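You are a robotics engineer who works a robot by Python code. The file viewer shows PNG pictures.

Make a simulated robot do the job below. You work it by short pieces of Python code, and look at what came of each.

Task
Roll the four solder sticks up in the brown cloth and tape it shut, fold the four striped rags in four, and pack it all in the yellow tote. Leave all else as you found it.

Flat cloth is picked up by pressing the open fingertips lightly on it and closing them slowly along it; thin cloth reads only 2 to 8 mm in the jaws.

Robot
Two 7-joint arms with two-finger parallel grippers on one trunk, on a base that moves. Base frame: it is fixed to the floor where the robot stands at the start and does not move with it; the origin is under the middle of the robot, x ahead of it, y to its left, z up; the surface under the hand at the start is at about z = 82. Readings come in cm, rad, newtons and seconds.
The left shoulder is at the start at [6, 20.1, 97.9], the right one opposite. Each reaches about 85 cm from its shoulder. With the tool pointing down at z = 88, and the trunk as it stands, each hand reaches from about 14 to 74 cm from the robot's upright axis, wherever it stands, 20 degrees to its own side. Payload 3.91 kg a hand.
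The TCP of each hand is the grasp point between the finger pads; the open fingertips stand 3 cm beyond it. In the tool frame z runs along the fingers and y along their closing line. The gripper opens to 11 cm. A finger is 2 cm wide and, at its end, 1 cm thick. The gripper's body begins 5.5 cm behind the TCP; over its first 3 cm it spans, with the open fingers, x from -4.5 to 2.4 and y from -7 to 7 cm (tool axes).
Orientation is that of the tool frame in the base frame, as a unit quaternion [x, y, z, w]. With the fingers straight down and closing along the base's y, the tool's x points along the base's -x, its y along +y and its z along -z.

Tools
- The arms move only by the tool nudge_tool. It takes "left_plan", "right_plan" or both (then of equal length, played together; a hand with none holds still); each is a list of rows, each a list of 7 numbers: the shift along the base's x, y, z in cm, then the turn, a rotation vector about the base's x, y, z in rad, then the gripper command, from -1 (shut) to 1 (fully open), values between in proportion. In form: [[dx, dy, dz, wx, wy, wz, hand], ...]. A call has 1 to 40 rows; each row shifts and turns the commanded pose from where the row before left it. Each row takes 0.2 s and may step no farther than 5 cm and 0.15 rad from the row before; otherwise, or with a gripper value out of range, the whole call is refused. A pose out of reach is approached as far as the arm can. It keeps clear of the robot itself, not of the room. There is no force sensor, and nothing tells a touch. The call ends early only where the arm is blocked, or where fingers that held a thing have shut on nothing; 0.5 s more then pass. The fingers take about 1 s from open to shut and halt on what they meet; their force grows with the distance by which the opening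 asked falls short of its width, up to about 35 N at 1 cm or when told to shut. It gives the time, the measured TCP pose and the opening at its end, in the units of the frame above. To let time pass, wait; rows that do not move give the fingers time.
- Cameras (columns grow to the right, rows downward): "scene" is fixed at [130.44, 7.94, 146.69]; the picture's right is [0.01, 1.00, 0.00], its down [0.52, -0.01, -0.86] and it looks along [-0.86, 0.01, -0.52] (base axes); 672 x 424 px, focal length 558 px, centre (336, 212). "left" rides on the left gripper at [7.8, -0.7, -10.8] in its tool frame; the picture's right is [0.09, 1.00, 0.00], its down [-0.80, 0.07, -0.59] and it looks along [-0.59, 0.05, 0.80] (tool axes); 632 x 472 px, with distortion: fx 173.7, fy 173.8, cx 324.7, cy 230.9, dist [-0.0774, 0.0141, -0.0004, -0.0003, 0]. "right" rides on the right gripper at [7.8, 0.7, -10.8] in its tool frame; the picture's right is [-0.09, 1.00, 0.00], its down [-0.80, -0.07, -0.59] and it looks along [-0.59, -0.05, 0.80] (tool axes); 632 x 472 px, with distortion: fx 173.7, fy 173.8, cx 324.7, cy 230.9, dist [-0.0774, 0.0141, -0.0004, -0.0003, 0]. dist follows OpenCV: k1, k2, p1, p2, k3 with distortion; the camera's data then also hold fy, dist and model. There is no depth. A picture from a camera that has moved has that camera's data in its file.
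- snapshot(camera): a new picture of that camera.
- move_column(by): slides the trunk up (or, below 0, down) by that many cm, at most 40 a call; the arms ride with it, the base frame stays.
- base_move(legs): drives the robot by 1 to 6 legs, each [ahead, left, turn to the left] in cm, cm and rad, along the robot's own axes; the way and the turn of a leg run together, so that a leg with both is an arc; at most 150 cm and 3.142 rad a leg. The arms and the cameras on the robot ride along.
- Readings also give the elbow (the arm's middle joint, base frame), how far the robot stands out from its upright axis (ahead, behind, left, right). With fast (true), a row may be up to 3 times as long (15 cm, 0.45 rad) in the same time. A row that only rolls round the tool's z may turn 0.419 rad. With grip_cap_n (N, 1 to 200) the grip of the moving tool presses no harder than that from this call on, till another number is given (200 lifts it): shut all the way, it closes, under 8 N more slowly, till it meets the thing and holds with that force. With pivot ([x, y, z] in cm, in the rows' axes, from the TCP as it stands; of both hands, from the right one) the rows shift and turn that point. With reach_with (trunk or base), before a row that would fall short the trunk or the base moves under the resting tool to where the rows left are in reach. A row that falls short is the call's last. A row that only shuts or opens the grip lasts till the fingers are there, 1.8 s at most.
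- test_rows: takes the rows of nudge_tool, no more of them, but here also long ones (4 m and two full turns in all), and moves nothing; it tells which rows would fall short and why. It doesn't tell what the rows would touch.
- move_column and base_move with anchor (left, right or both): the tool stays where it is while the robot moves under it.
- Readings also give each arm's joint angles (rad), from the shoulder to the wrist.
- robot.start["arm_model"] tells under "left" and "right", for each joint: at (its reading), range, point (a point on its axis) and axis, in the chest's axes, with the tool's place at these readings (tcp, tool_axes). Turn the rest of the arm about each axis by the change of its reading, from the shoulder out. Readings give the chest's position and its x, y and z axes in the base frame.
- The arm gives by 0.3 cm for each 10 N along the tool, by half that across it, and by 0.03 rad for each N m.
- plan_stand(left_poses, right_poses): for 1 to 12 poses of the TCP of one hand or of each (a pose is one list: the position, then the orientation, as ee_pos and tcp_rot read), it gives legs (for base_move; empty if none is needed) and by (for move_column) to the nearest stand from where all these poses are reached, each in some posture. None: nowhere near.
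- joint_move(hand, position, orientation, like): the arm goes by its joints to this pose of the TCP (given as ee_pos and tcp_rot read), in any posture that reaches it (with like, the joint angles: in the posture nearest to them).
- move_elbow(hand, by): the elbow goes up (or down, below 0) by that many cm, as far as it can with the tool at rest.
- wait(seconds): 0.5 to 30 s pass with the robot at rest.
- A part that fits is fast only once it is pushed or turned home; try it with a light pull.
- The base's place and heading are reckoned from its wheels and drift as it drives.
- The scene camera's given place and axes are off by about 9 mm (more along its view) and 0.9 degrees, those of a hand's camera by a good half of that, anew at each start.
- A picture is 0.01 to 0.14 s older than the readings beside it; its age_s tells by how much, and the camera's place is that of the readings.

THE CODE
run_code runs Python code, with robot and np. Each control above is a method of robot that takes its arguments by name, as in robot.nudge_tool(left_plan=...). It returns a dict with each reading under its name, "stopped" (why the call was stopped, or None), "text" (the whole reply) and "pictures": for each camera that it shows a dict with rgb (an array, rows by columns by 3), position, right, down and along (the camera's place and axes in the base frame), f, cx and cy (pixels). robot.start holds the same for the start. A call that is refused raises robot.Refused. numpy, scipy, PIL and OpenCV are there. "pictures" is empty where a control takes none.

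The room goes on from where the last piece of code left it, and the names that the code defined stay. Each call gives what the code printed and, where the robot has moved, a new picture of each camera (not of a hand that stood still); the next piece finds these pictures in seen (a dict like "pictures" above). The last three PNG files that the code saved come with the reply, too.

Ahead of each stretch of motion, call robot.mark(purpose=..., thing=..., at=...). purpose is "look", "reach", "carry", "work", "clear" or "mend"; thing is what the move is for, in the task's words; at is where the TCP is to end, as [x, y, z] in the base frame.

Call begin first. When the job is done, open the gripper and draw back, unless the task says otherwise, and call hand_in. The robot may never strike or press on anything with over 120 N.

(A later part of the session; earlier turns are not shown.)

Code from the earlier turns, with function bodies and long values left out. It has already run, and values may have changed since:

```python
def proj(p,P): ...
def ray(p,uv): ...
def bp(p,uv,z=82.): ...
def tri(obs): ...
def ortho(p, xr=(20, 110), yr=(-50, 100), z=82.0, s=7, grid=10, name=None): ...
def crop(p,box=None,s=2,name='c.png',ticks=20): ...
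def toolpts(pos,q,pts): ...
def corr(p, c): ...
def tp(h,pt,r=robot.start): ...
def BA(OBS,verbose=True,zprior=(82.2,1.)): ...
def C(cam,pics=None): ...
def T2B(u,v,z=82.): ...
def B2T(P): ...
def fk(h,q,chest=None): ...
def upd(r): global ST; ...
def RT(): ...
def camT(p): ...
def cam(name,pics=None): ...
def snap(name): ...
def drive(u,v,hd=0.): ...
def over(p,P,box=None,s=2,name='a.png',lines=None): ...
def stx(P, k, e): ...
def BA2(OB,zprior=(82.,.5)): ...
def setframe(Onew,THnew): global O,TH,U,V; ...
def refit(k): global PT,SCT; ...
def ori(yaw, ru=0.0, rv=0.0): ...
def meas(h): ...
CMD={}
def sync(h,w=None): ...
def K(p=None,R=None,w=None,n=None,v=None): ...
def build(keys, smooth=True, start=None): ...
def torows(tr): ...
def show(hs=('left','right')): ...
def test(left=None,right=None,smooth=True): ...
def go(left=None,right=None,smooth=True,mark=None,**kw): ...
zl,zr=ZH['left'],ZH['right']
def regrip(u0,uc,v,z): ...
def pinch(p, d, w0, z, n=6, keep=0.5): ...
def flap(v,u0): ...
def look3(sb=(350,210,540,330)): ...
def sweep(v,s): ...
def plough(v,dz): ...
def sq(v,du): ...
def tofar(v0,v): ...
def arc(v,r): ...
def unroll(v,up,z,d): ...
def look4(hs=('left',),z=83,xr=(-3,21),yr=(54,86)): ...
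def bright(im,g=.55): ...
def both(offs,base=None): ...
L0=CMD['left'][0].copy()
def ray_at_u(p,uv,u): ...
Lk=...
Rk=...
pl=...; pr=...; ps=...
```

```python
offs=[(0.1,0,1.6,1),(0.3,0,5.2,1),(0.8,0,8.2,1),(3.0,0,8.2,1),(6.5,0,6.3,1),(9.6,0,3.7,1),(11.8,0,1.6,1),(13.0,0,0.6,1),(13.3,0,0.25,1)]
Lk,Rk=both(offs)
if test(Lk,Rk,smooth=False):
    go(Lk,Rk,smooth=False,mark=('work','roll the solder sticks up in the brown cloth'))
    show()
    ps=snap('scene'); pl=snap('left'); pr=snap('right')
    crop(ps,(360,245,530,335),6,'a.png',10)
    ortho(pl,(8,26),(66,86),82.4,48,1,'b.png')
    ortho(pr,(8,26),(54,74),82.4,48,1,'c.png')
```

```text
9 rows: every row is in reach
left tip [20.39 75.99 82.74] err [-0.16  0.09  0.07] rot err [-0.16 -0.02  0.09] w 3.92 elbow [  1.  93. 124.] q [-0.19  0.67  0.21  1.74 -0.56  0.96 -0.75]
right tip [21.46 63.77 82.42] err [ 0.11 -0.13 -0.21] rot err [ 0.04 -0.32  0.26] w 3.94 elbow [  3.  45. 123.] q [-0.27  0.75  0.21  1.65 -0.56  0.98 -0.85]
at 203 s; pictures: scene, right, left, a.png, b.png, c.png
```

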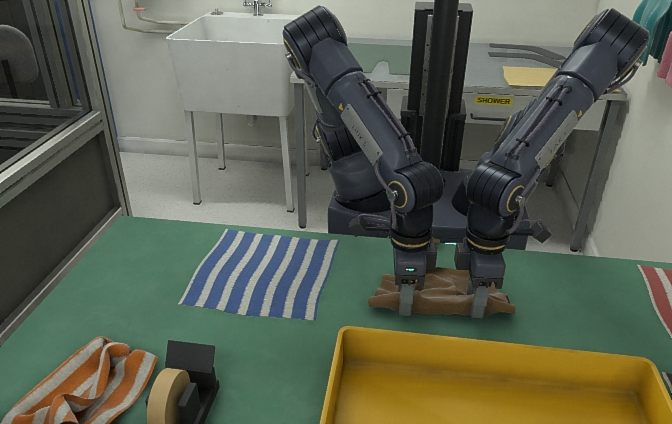

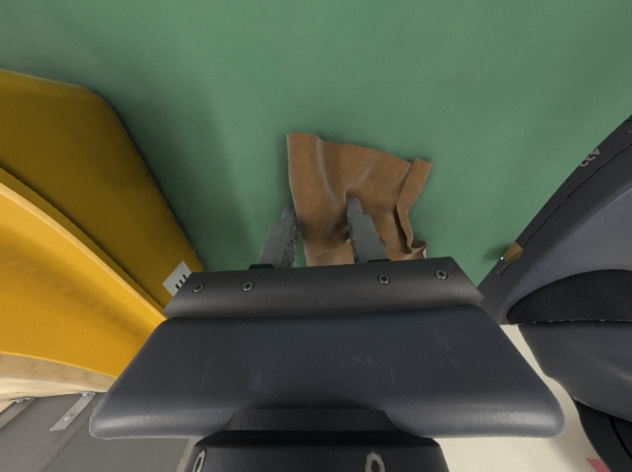

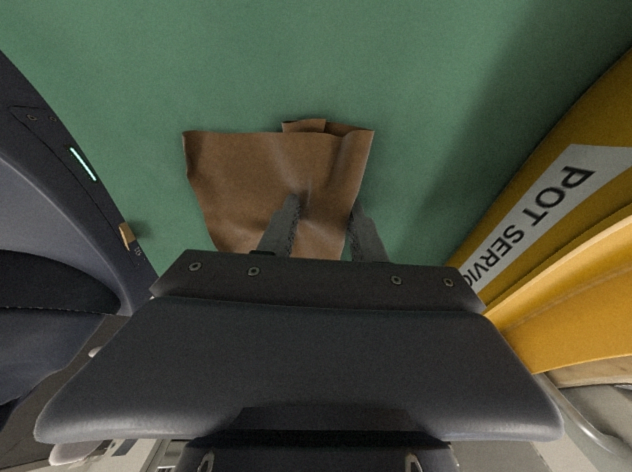

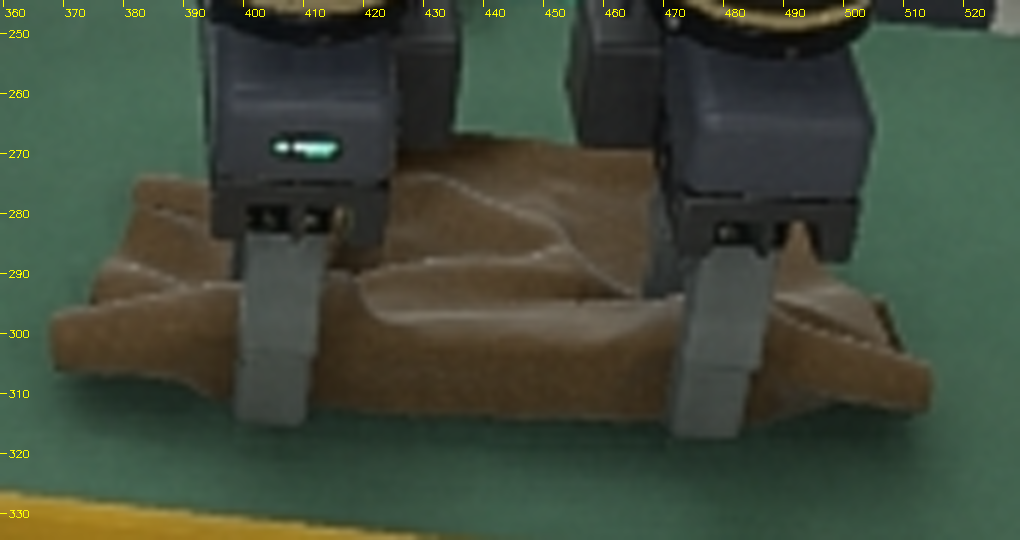

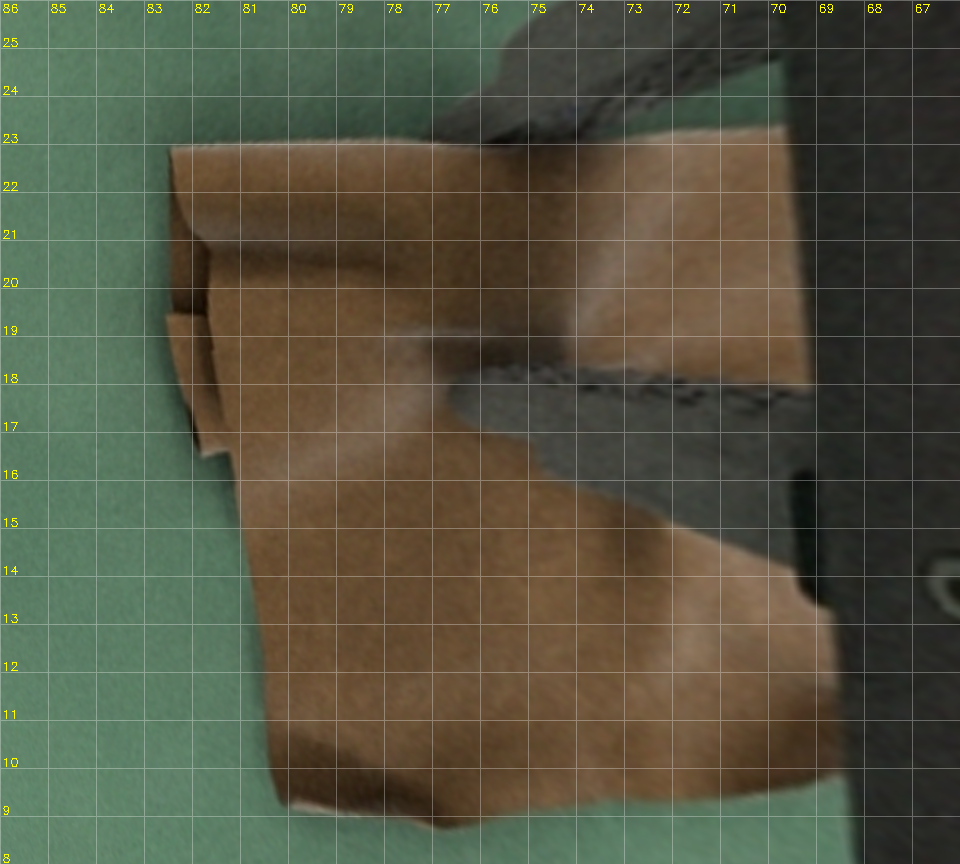

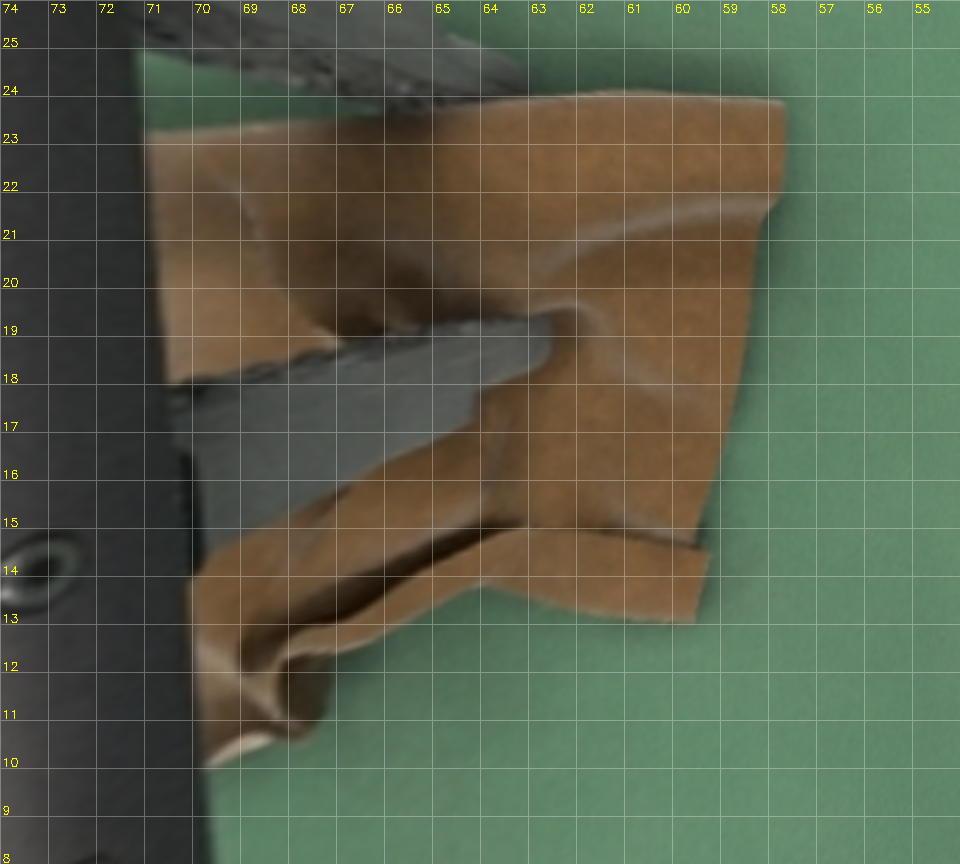

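```python
Lk0=[K(CMD['left'][0]+[0,0,-.12],n=2)]
Rk=[K([21.4,63.9,82.6],w=5.2,n=2),K([21.2,63.6,86.6],n=2),K([15.2,63.0,86.0],w=1.5,n=3),K([14.2,63.0,83.2],w=0,n=2),K([14.2,63.0,zr+.1],n=2),K([9.8,62.7,zr+.1],n=6),
    K([10.5,62.8,85.5],w=1.5,n=2),K([18,63.6,87],w=5.2,n=3),K([21.4,63.9,85.8],n=2)]
if test(None,Rk):
    go(None,Rk,mark=('work','brown cloth'))
    show()
    ps=snap('scene'); pl=snap('left'); pr=snap('right')
    crop(ps,(360,245,530,335),6,'a.png',10)
    ortho(pl,(6,26),(66,86),82.4,48,1,'b.png')
    ortho(pr,(6,26),(54,74),82.8,48,1,'c.png')
```

```text
24 rows: every row is in reach
left tip [20.36 75.96 82.82] err [-0.19  0.06  0.15] rot err [-0.11  0.23  0.26] w 3.89 elbow [  1.  93. 124.] q [-0.19  0.67  0.21  1.73 -0.56  0.96 -0.75]
right tip [21.43 63.82 85.68] err [ 0.03 -0.08 -0.12] rot err [ 0.09 -0.07  0.09] w 5.24 elbow [  2.  45. 124.] q [-0.28  0.7   0.23  1.62 -0.53  1.06 -0.87]
at 211 s; pictures: scene, right, a.png, b.png, c.png
```

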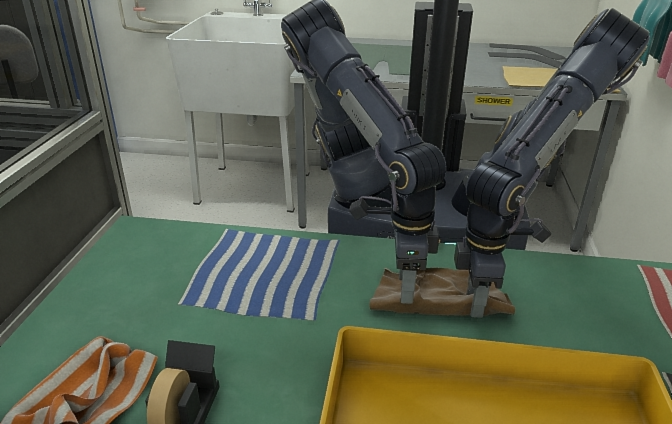

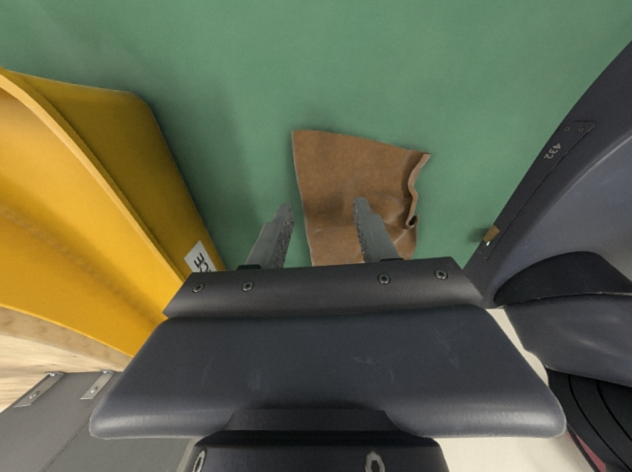

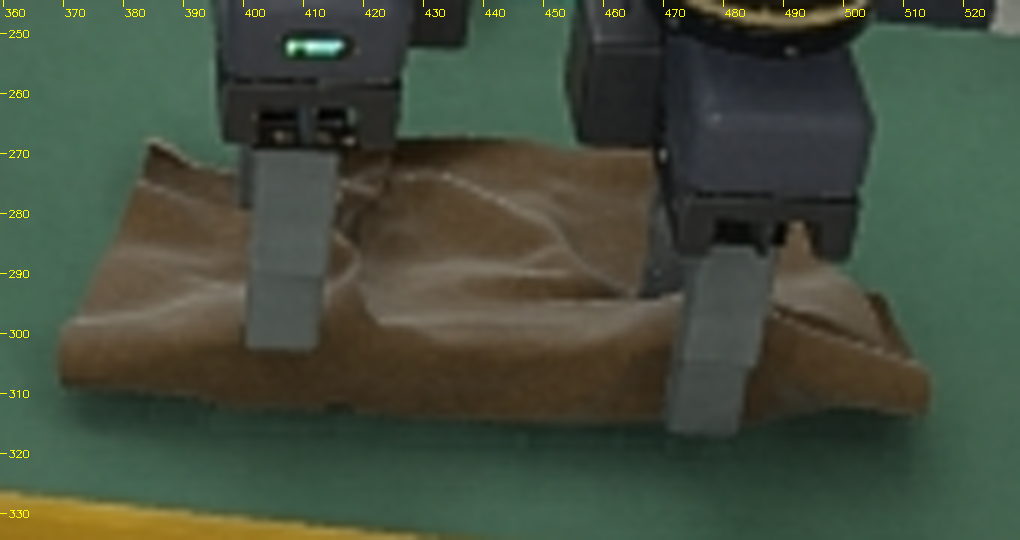

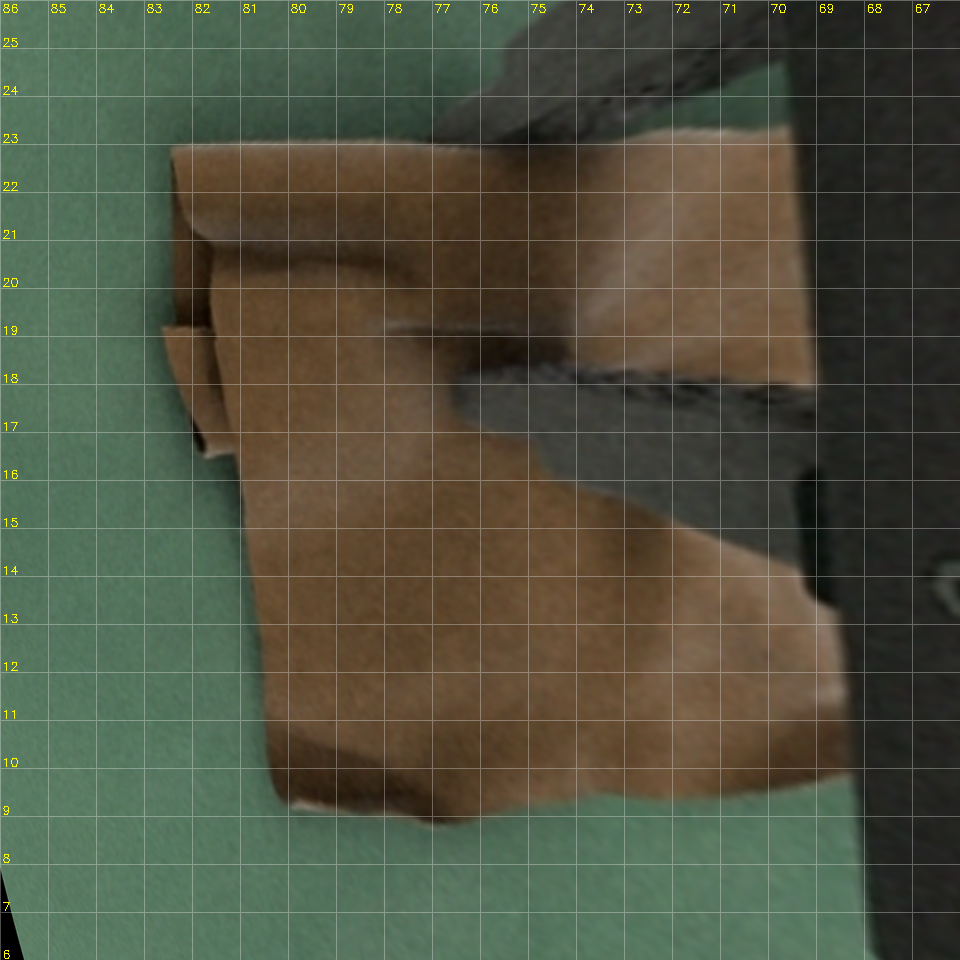

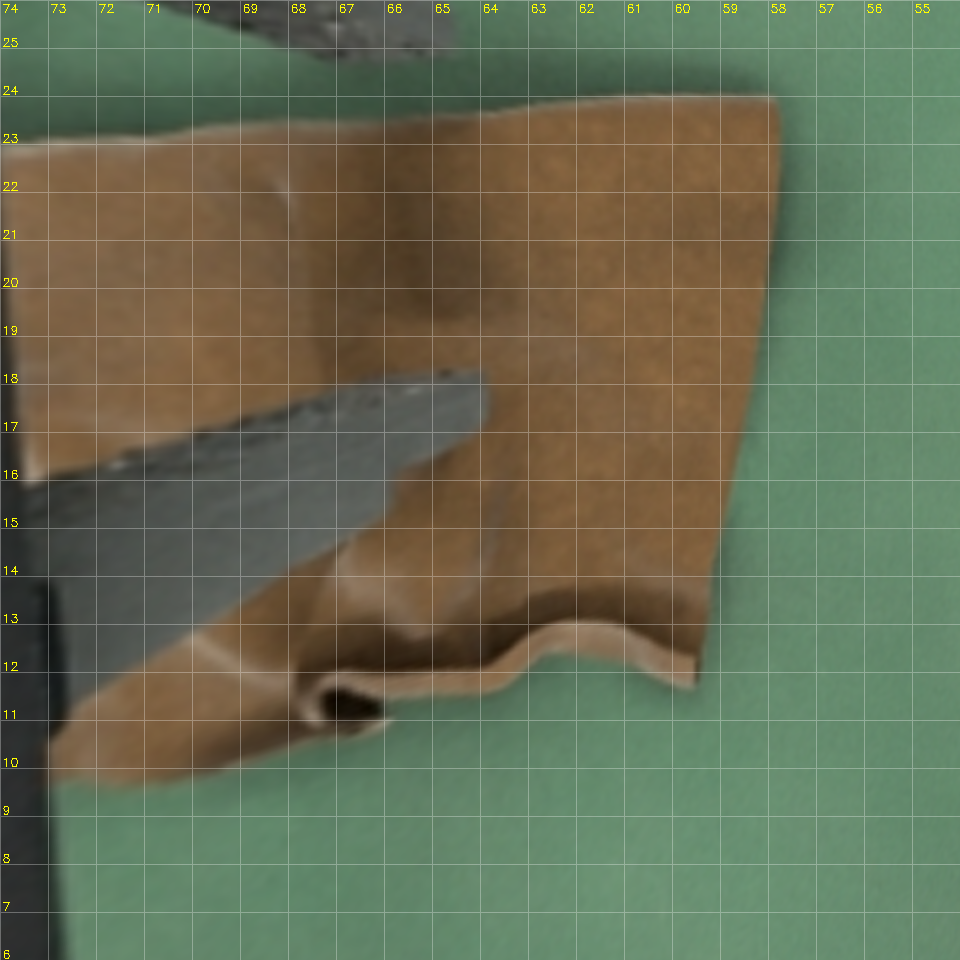

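```python
Rk=[K([21.4,63.9,84.2],w=4.9,n=2),K([21.4,63.9,82.3],n=3),K(w=0,n=4),K(n=1)]
go(None,Rk,smooth=False,mark=('reach','solder sticks in the brown cloth'))
show()
wr=meas('right')[2]; wl=meas('left')[2]
if 3.5<wr<4.4 and 3.5<wl<4.4:
    CL=CMD['left'][0].copy(); CR=CMD['right'][0].copy()
    offs=[(0.3,0,1.6,1),(1.6,0,5.4,1),(3.4,0,9.0,1),(4.4,0,10.4,1),(3.6,0,10.2,1),(0.9,0,9.0,1),(-2.1,0,7.0,1),(-4.6,0,4.5,1),(-6.6,0,2.3,1),(-8.2,0,1.0,1),(-9.4,0,0.4,1),(-9.8,0,0.15,1)]
    Lk,Rk=both(offs)
    if test(Lk,Rk,smooth=False):
        go(Lk,Rk,smooth=False,mark=('work','roll the solder sticks up in the brown cloth'))
        show()
ps=snap('scene'); pl=snap('left'); pr=snap('right')
crop(ps,(360,230,530,320),6,'a.png',10)
ortho(pl,(4,24),(66,86),82.3,48,1,'b.png')
ortho(pr,(4,24),(54,74),82.3,48,1,'c.png')
```

```text
left tip [20.34 75.98 82.88] err [-0.21  0.08  0.21] rot err [-0.02  0.16 -0.07] w 3.85 elbow [  1.  93. 124.] q [-0.19  0.67  0.21  1.73 -0.56  0.97 -0.75]
right tip [21.36 63.76 82.15] err [-0.04 -0.14 -0.15] rot err [ 0.02 -0.16  0.58] w 3.94 elbow [  3.  45. 123.] q [-0.27  0.76  0.2   1.65 -0.56  0.98 -0.86]
12 rows: every row is in reach
left tip [10.7  76.07 83.05] err [-0.05  0.17  0.23] rot err [ 0.04 -0.32 -0.07] w 3.83 elbow [ -4.  94. 127.] q [-0.26  0.49  0.22  2.08 -0.58  0.84 -0.58]
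right tip [11.7  63.85 82.41] err [ 0.1  -0.05 -0.04] rot err [-0.03 -0.41  0.34] w 3.92 elbow [ -2.  44. 127.] q [-0.36  0.59  0.21  1.99 -0.57  0.84 -0.67]
at 217 s; pictures: scene, right, left, a.png, b.png, c.png
```

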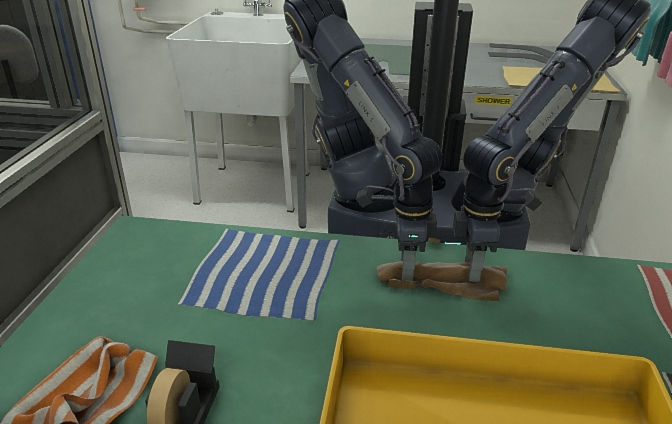

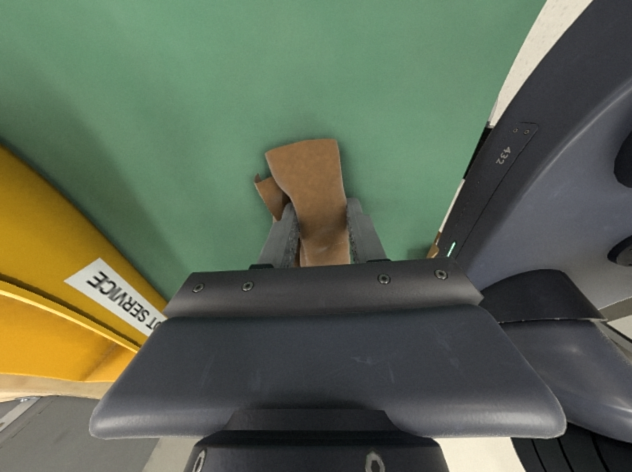

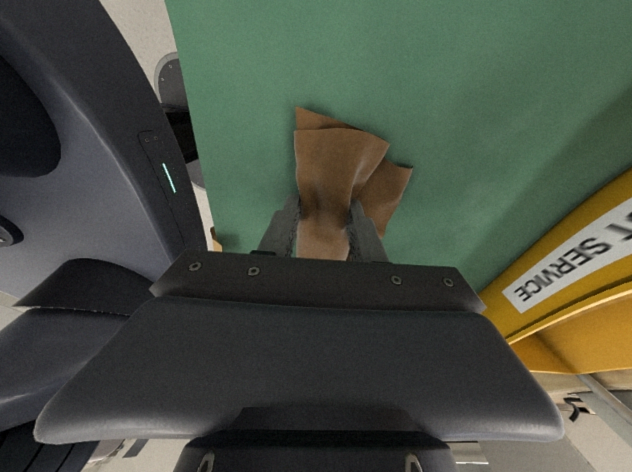

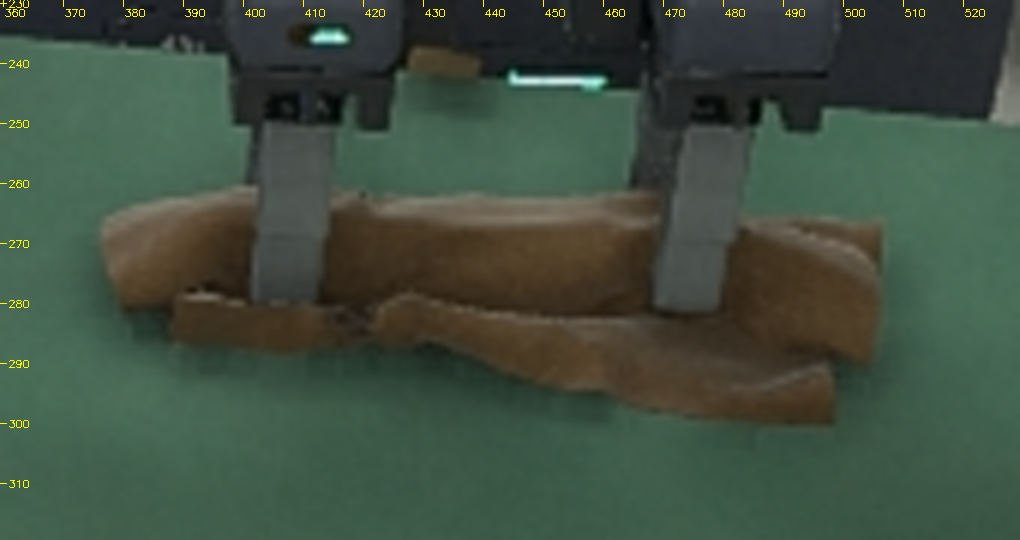

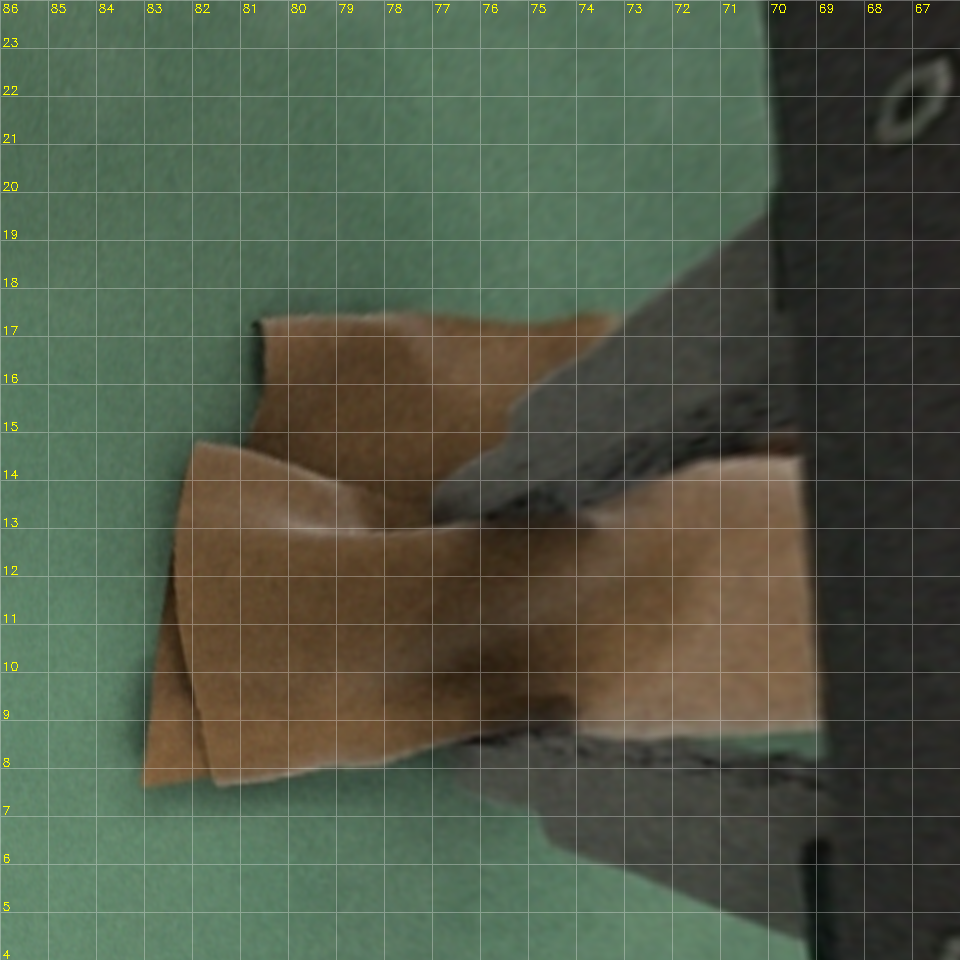

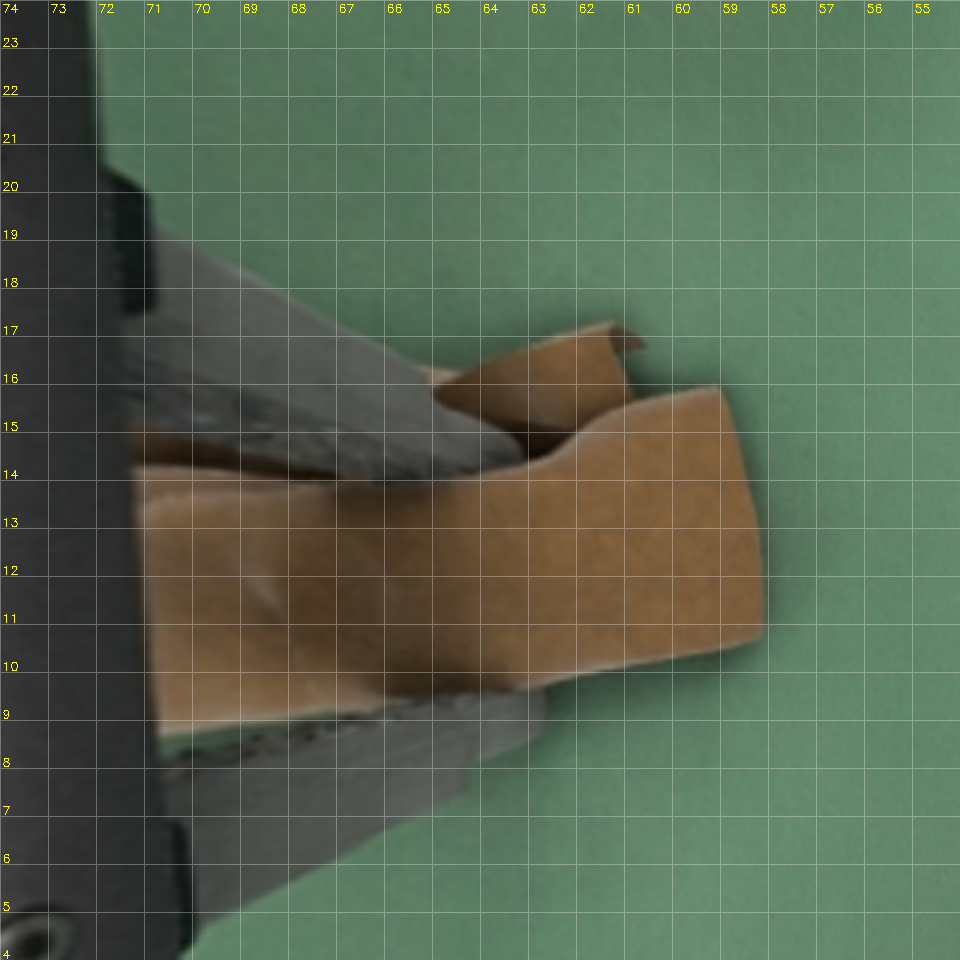

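```python
Lk=[K([10.7,75.9,82.9],w=4.7,n=2),K([10.9,75.9,86.6],n=2),K([15.6,76.3,86.6],w=3.2,n=3)]
Rk=[K([11.6,63.9,82.5],w=4.7,n=2),K([11.8,63.9,86.6],n=2),K([16.2,63.6,86.6],w=2.8,n=3)]
if test(Lk,Rk):
    go(Lk,Rk,mark=('reach','brown cloth'))
    show()
    ps=snap('scene'); pl=snap('left'); pr=snap('right')
    crop(ps,(360,230,530,320),6,'a.png',10)
    ortho(pl,(4,24),(66,86),82.6,48,1,'b.png')
    ortho(pr,(4,24),(54,74),82.6,48,1,'c.png')
```

```text
7 rows: every row is in reach
left tip [15.5  76.46 86.62] err [-0.1   0.16  0.02] rot err [-0.25  0.05 -0.23] w 3.24 elbow [ -4.  95. 127.] q [-0.22  0.5   0.24  1.88 -0.51  1.   -0.72]
right tip [16.18 63.56 86.51] err [-0.02 -0.04 -0.09] rot err [ 0.09 -0.07  0.26] w 2.81 elbow [ -2.  43. 126.] q [-0.32  0.58  0.24  1.8  -0.52  1.02 -0.8 ]
at 227 s; pictures: scene, right, left, a.png, b.png, c.png
```

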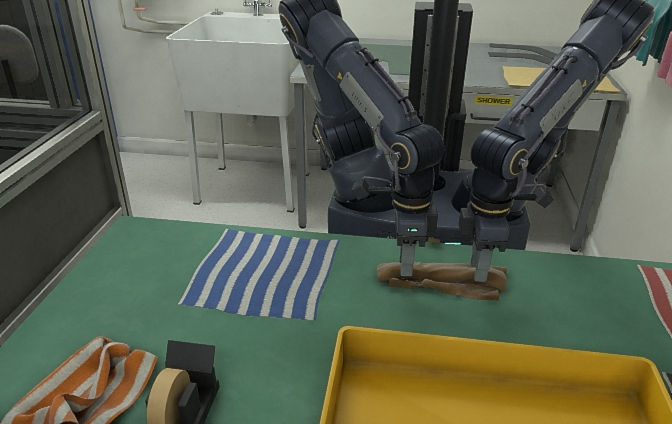

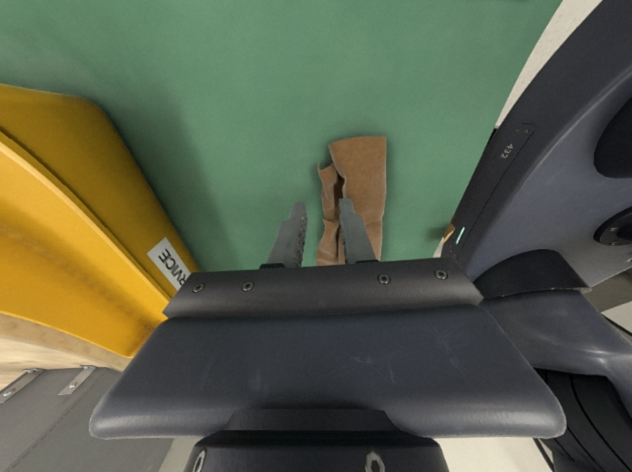

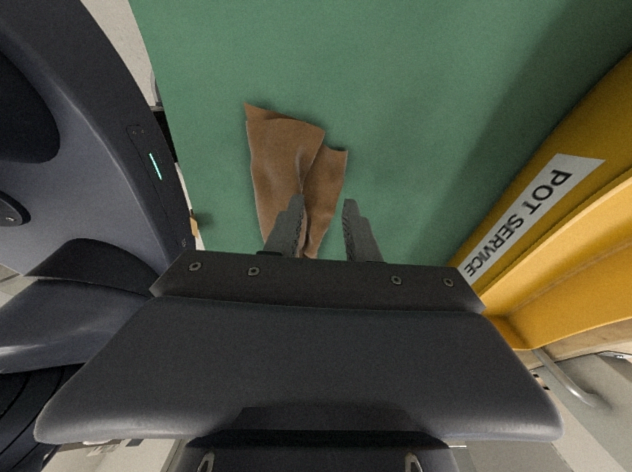

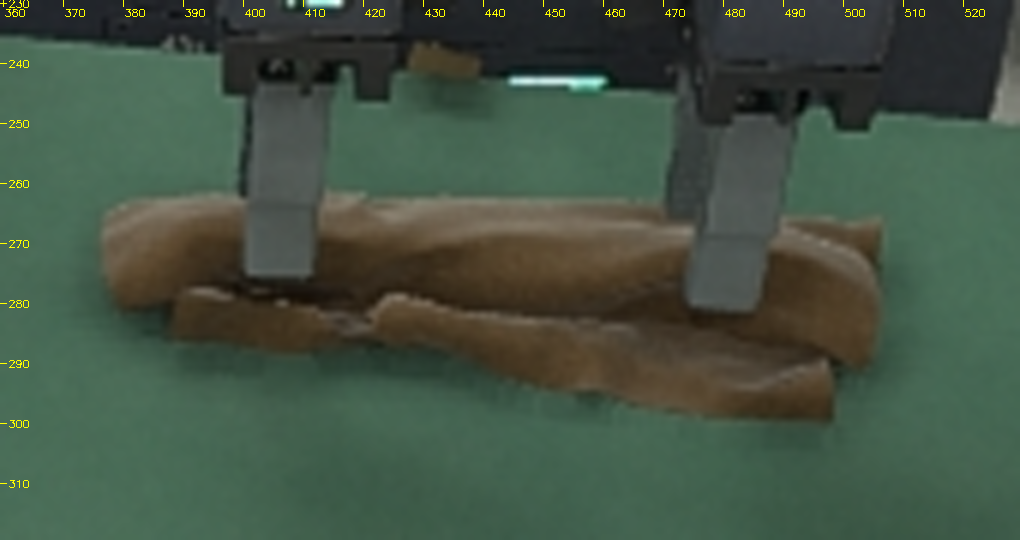

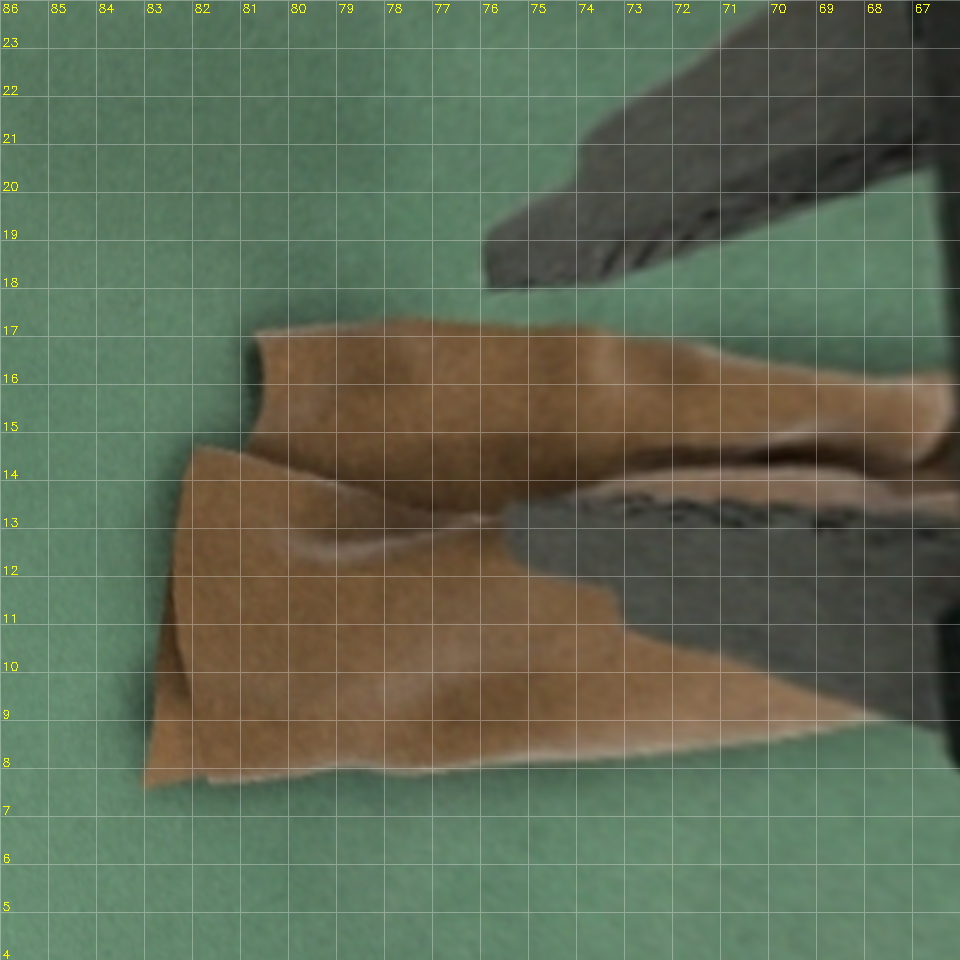

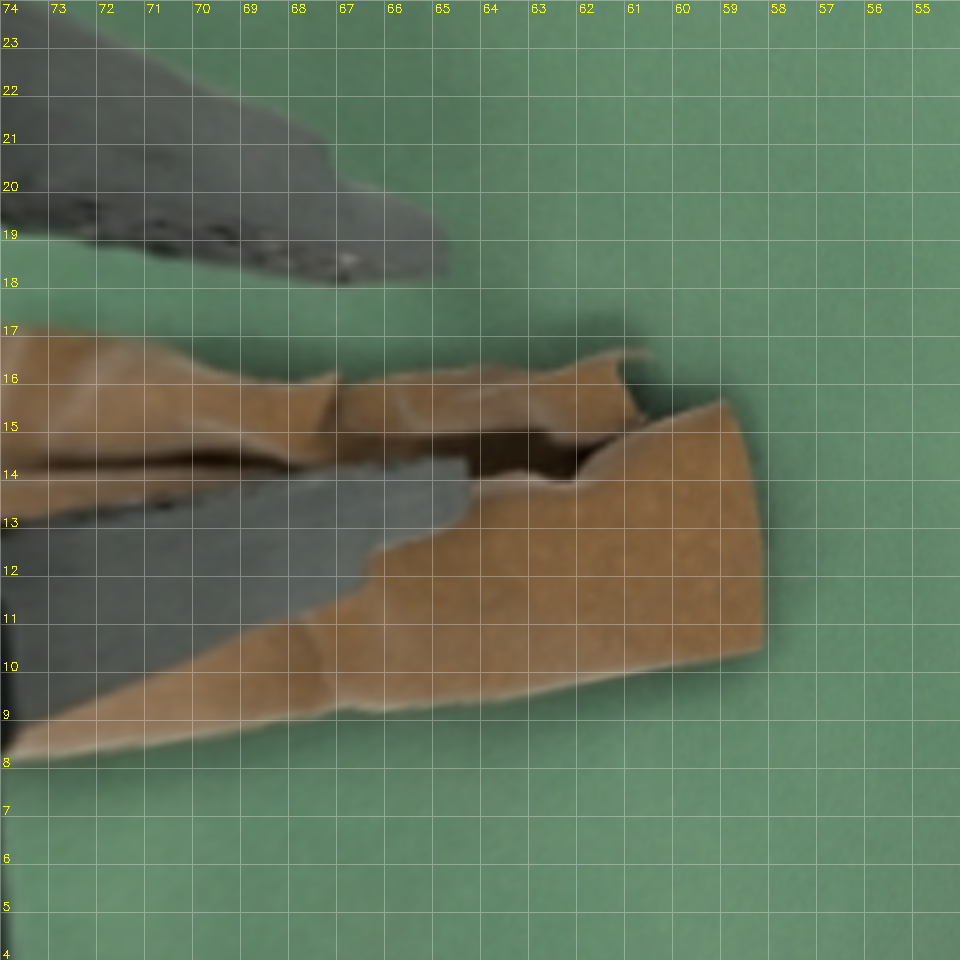

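```python
def pn(u0,u1,v,z):
    c=(u0+u1)/2; w=u1-u0
    return [K([c,v,83.9],w=w,n=2),K([c,v,z+.3],n=2),K([c,v,z],n=2),K([u0+.15,v,z],w=0,n=6),K(n=2)]
Lk=pn(15.3,17.7,76.4,zl-.03); Rk=pn(15.15,17.2,63.9,zr+.03)
if test(Lk,Rk,smooth=False):
    go(Lk,Rk,smooth=False,mark=('reach','brown cloth'))
    show()
    if meas('left')[2]>.08 and meas('right')[2]>.08:
        Lk=[K([14.7,76.3,83.8],n=3),K([13.3,76.2,85.0],n=3),K([12.3,76.1,85.1],n=2)]
        Rk=[K([14.9,63.9,83.5],n=3),K([14.1,63.9,84.6],n=3),K([13.3,63.9,84.9],n=2)]
        go(Lk,Rk,mark=('work','roll the solder sticks up in the brown cloth'))
        show()
ps=snap('scene'); pl=snap('left'); pr=snap('right')
crop(ps,(360,230,530,320),6,'a.png',10)
crop(pl,(220,100,440,275),4.5,'b.png'); crop(pr,(220,100,440,275),4.5,'c.png')
```

```text
14 rows: every row is in reach
left tip [15.47 76.47 82.12] err [0.02 0.07 0.13] rot err [-0.16 -0.02 -0.07] w 0.18 elbow [ -1.  94. 126.] q [-0.21  0.58  0.2   1.92 -0.58  0.87 -0.68]
right tip [15.5  63.84 82.09] err [ 0.2  -0.06  0.1 ] rot err [ 0.2  -0.3   0.09] w 0.22 elbow [  0.  45. 125.] q [-0.32  0.66  0.2   1.87 -0.57  0.88 -0.74]
left tip [12.17 76.2  85.11] err [-0.13  0.1   0.01] rot err [-0.11  0.23 -0.07] w 0.18 elbow [ -5.  95. 128.] q [-0.25  0.47  0.24  2.   -0.53  0.92 -0.65]
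right tip [13.42 63.85 84.87] err [ 0.12 -0.05 -0.03] rot err [ 0.11 -0.23  0.26] w 0.22 elbow [ -2.  44. 127.] q [-0.34  0.57  0.23  1.91 -0.53  0.94 -0.73]
at 232 s; pictures: scene, right, left, a.png, b.png, c.png
```

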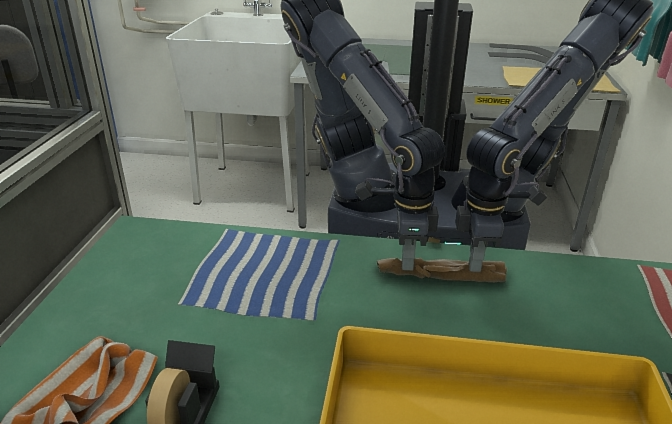

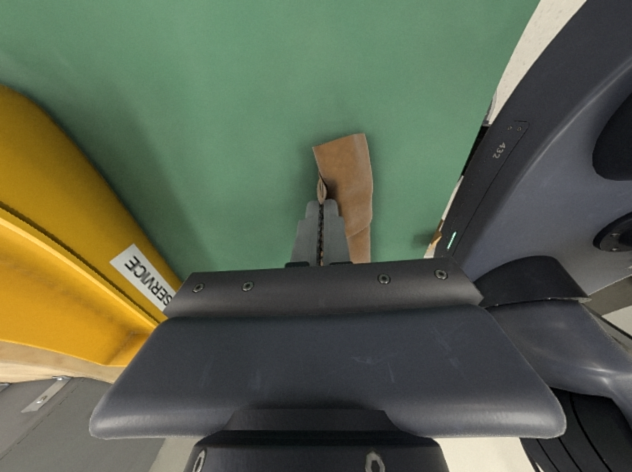

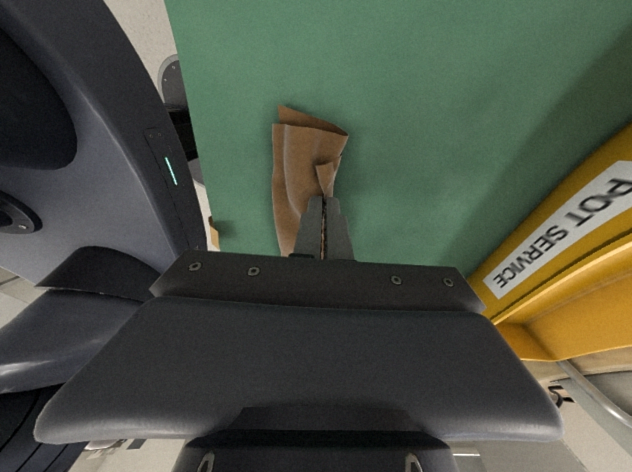

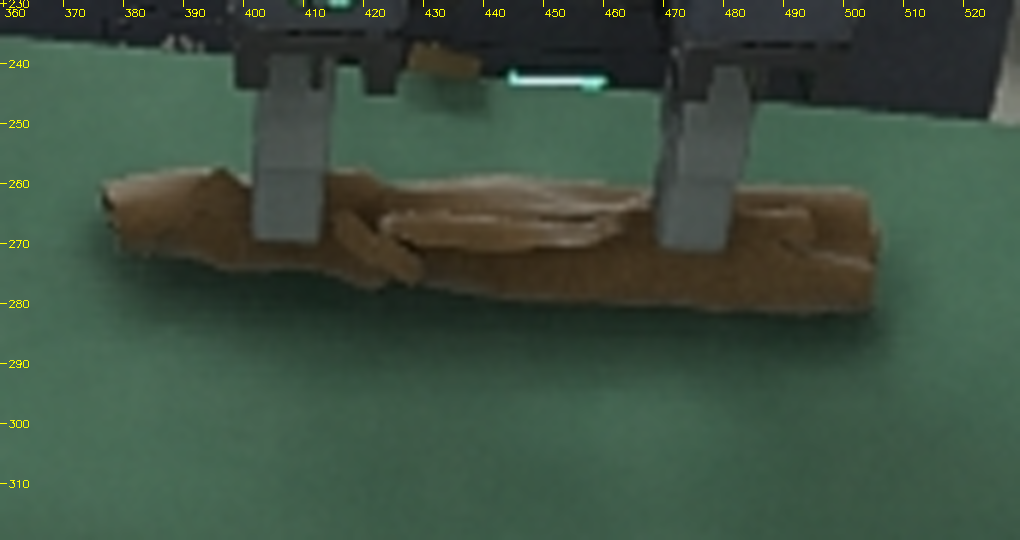

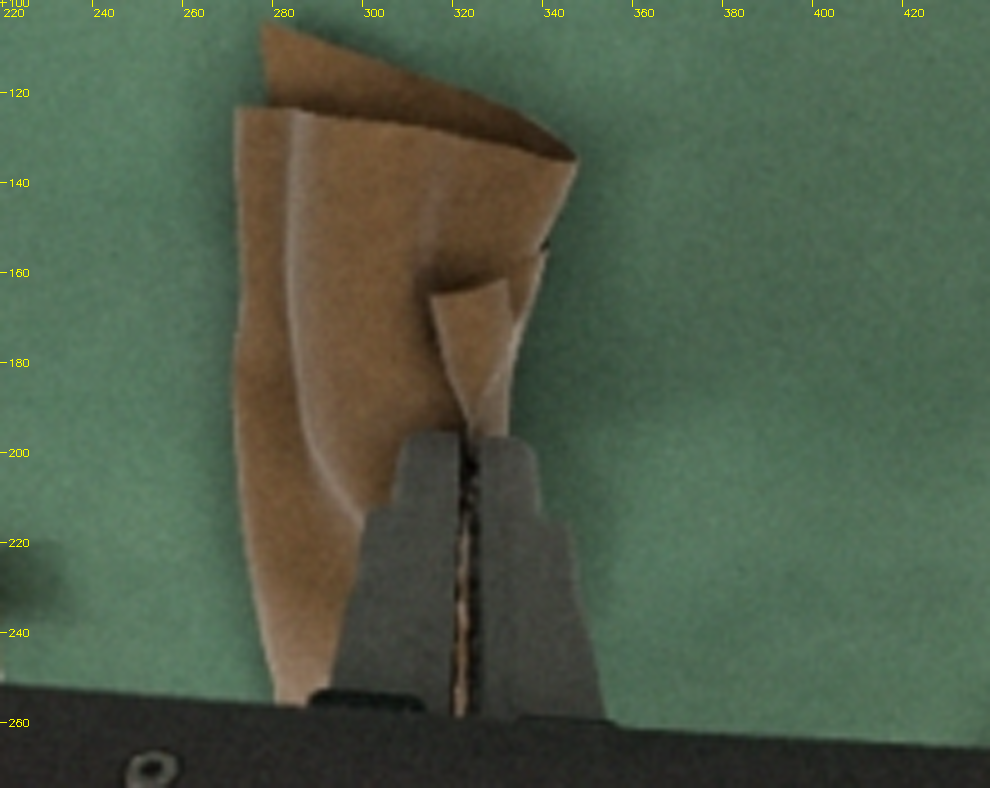

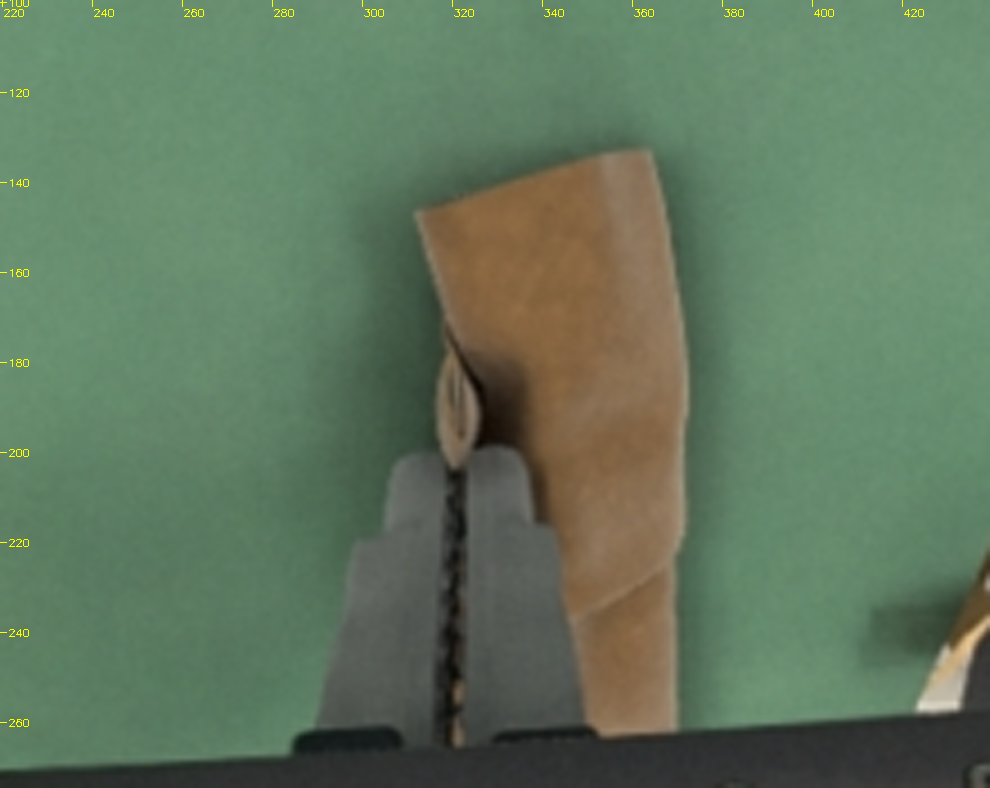

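```python
ortho(pl,(2,18),(66,86),83.2,50,1,'a.png')
ortho(pr,(2,18),(54,74),83.2,50,1,'b.png')
crop(ps,(390,245,500,295),9,'c.png',10)
for uv in [(422,258),(432,260),(444,258.5),(460,261)]:
    print(uv,[ray_at_u(ps,uv,u).round(2) for u in (8,9,10,11)])
for uv in [(400,274.5),(436,278),(453,280),(476,281)]: print(uv,bp(ps,uv,82.3).round(2))
```

```text
(422, 258) [array([ 8.  , 66.7 , 83.21]), array([ 9.  , 66.65, 83.91]), array([10.  , 66.6 , 84.62]), array([11.  , 66.56, 85.32])]
(432, 260) [array([ 8.  , 68.67, 82.94]), array([ 9.  , 68.6 , 83.65]), array([10.  , 68.53, 84.36]), array([11.  , 68.46, 85.07])]
(444, 258.5) [array([ 8.  , 70.92, 83.56]), array([ 9.  , 70.83, 84.26]), array([10.  , 70.74, 84.96]), array([11.  , 70.64, 85.66])]
(460, 261) [array([ 8.  , 74.02, 83.31]), array([ 9.  , 73.9 , 84.01]), array([10.  , 73.77, 84.71]), array([11.  , 73.64, 85.42])]
(400, 274.5) [12.79 62.68 82.3 ]
(436, 278) [12.83 69.47 82.3 ]
(453, 280) [12.95 72.63 82.3 ]
(476, 281) [12.59 76.9  82.3 ]
at 232 s; pictures: a.png, b.png, c.png
```

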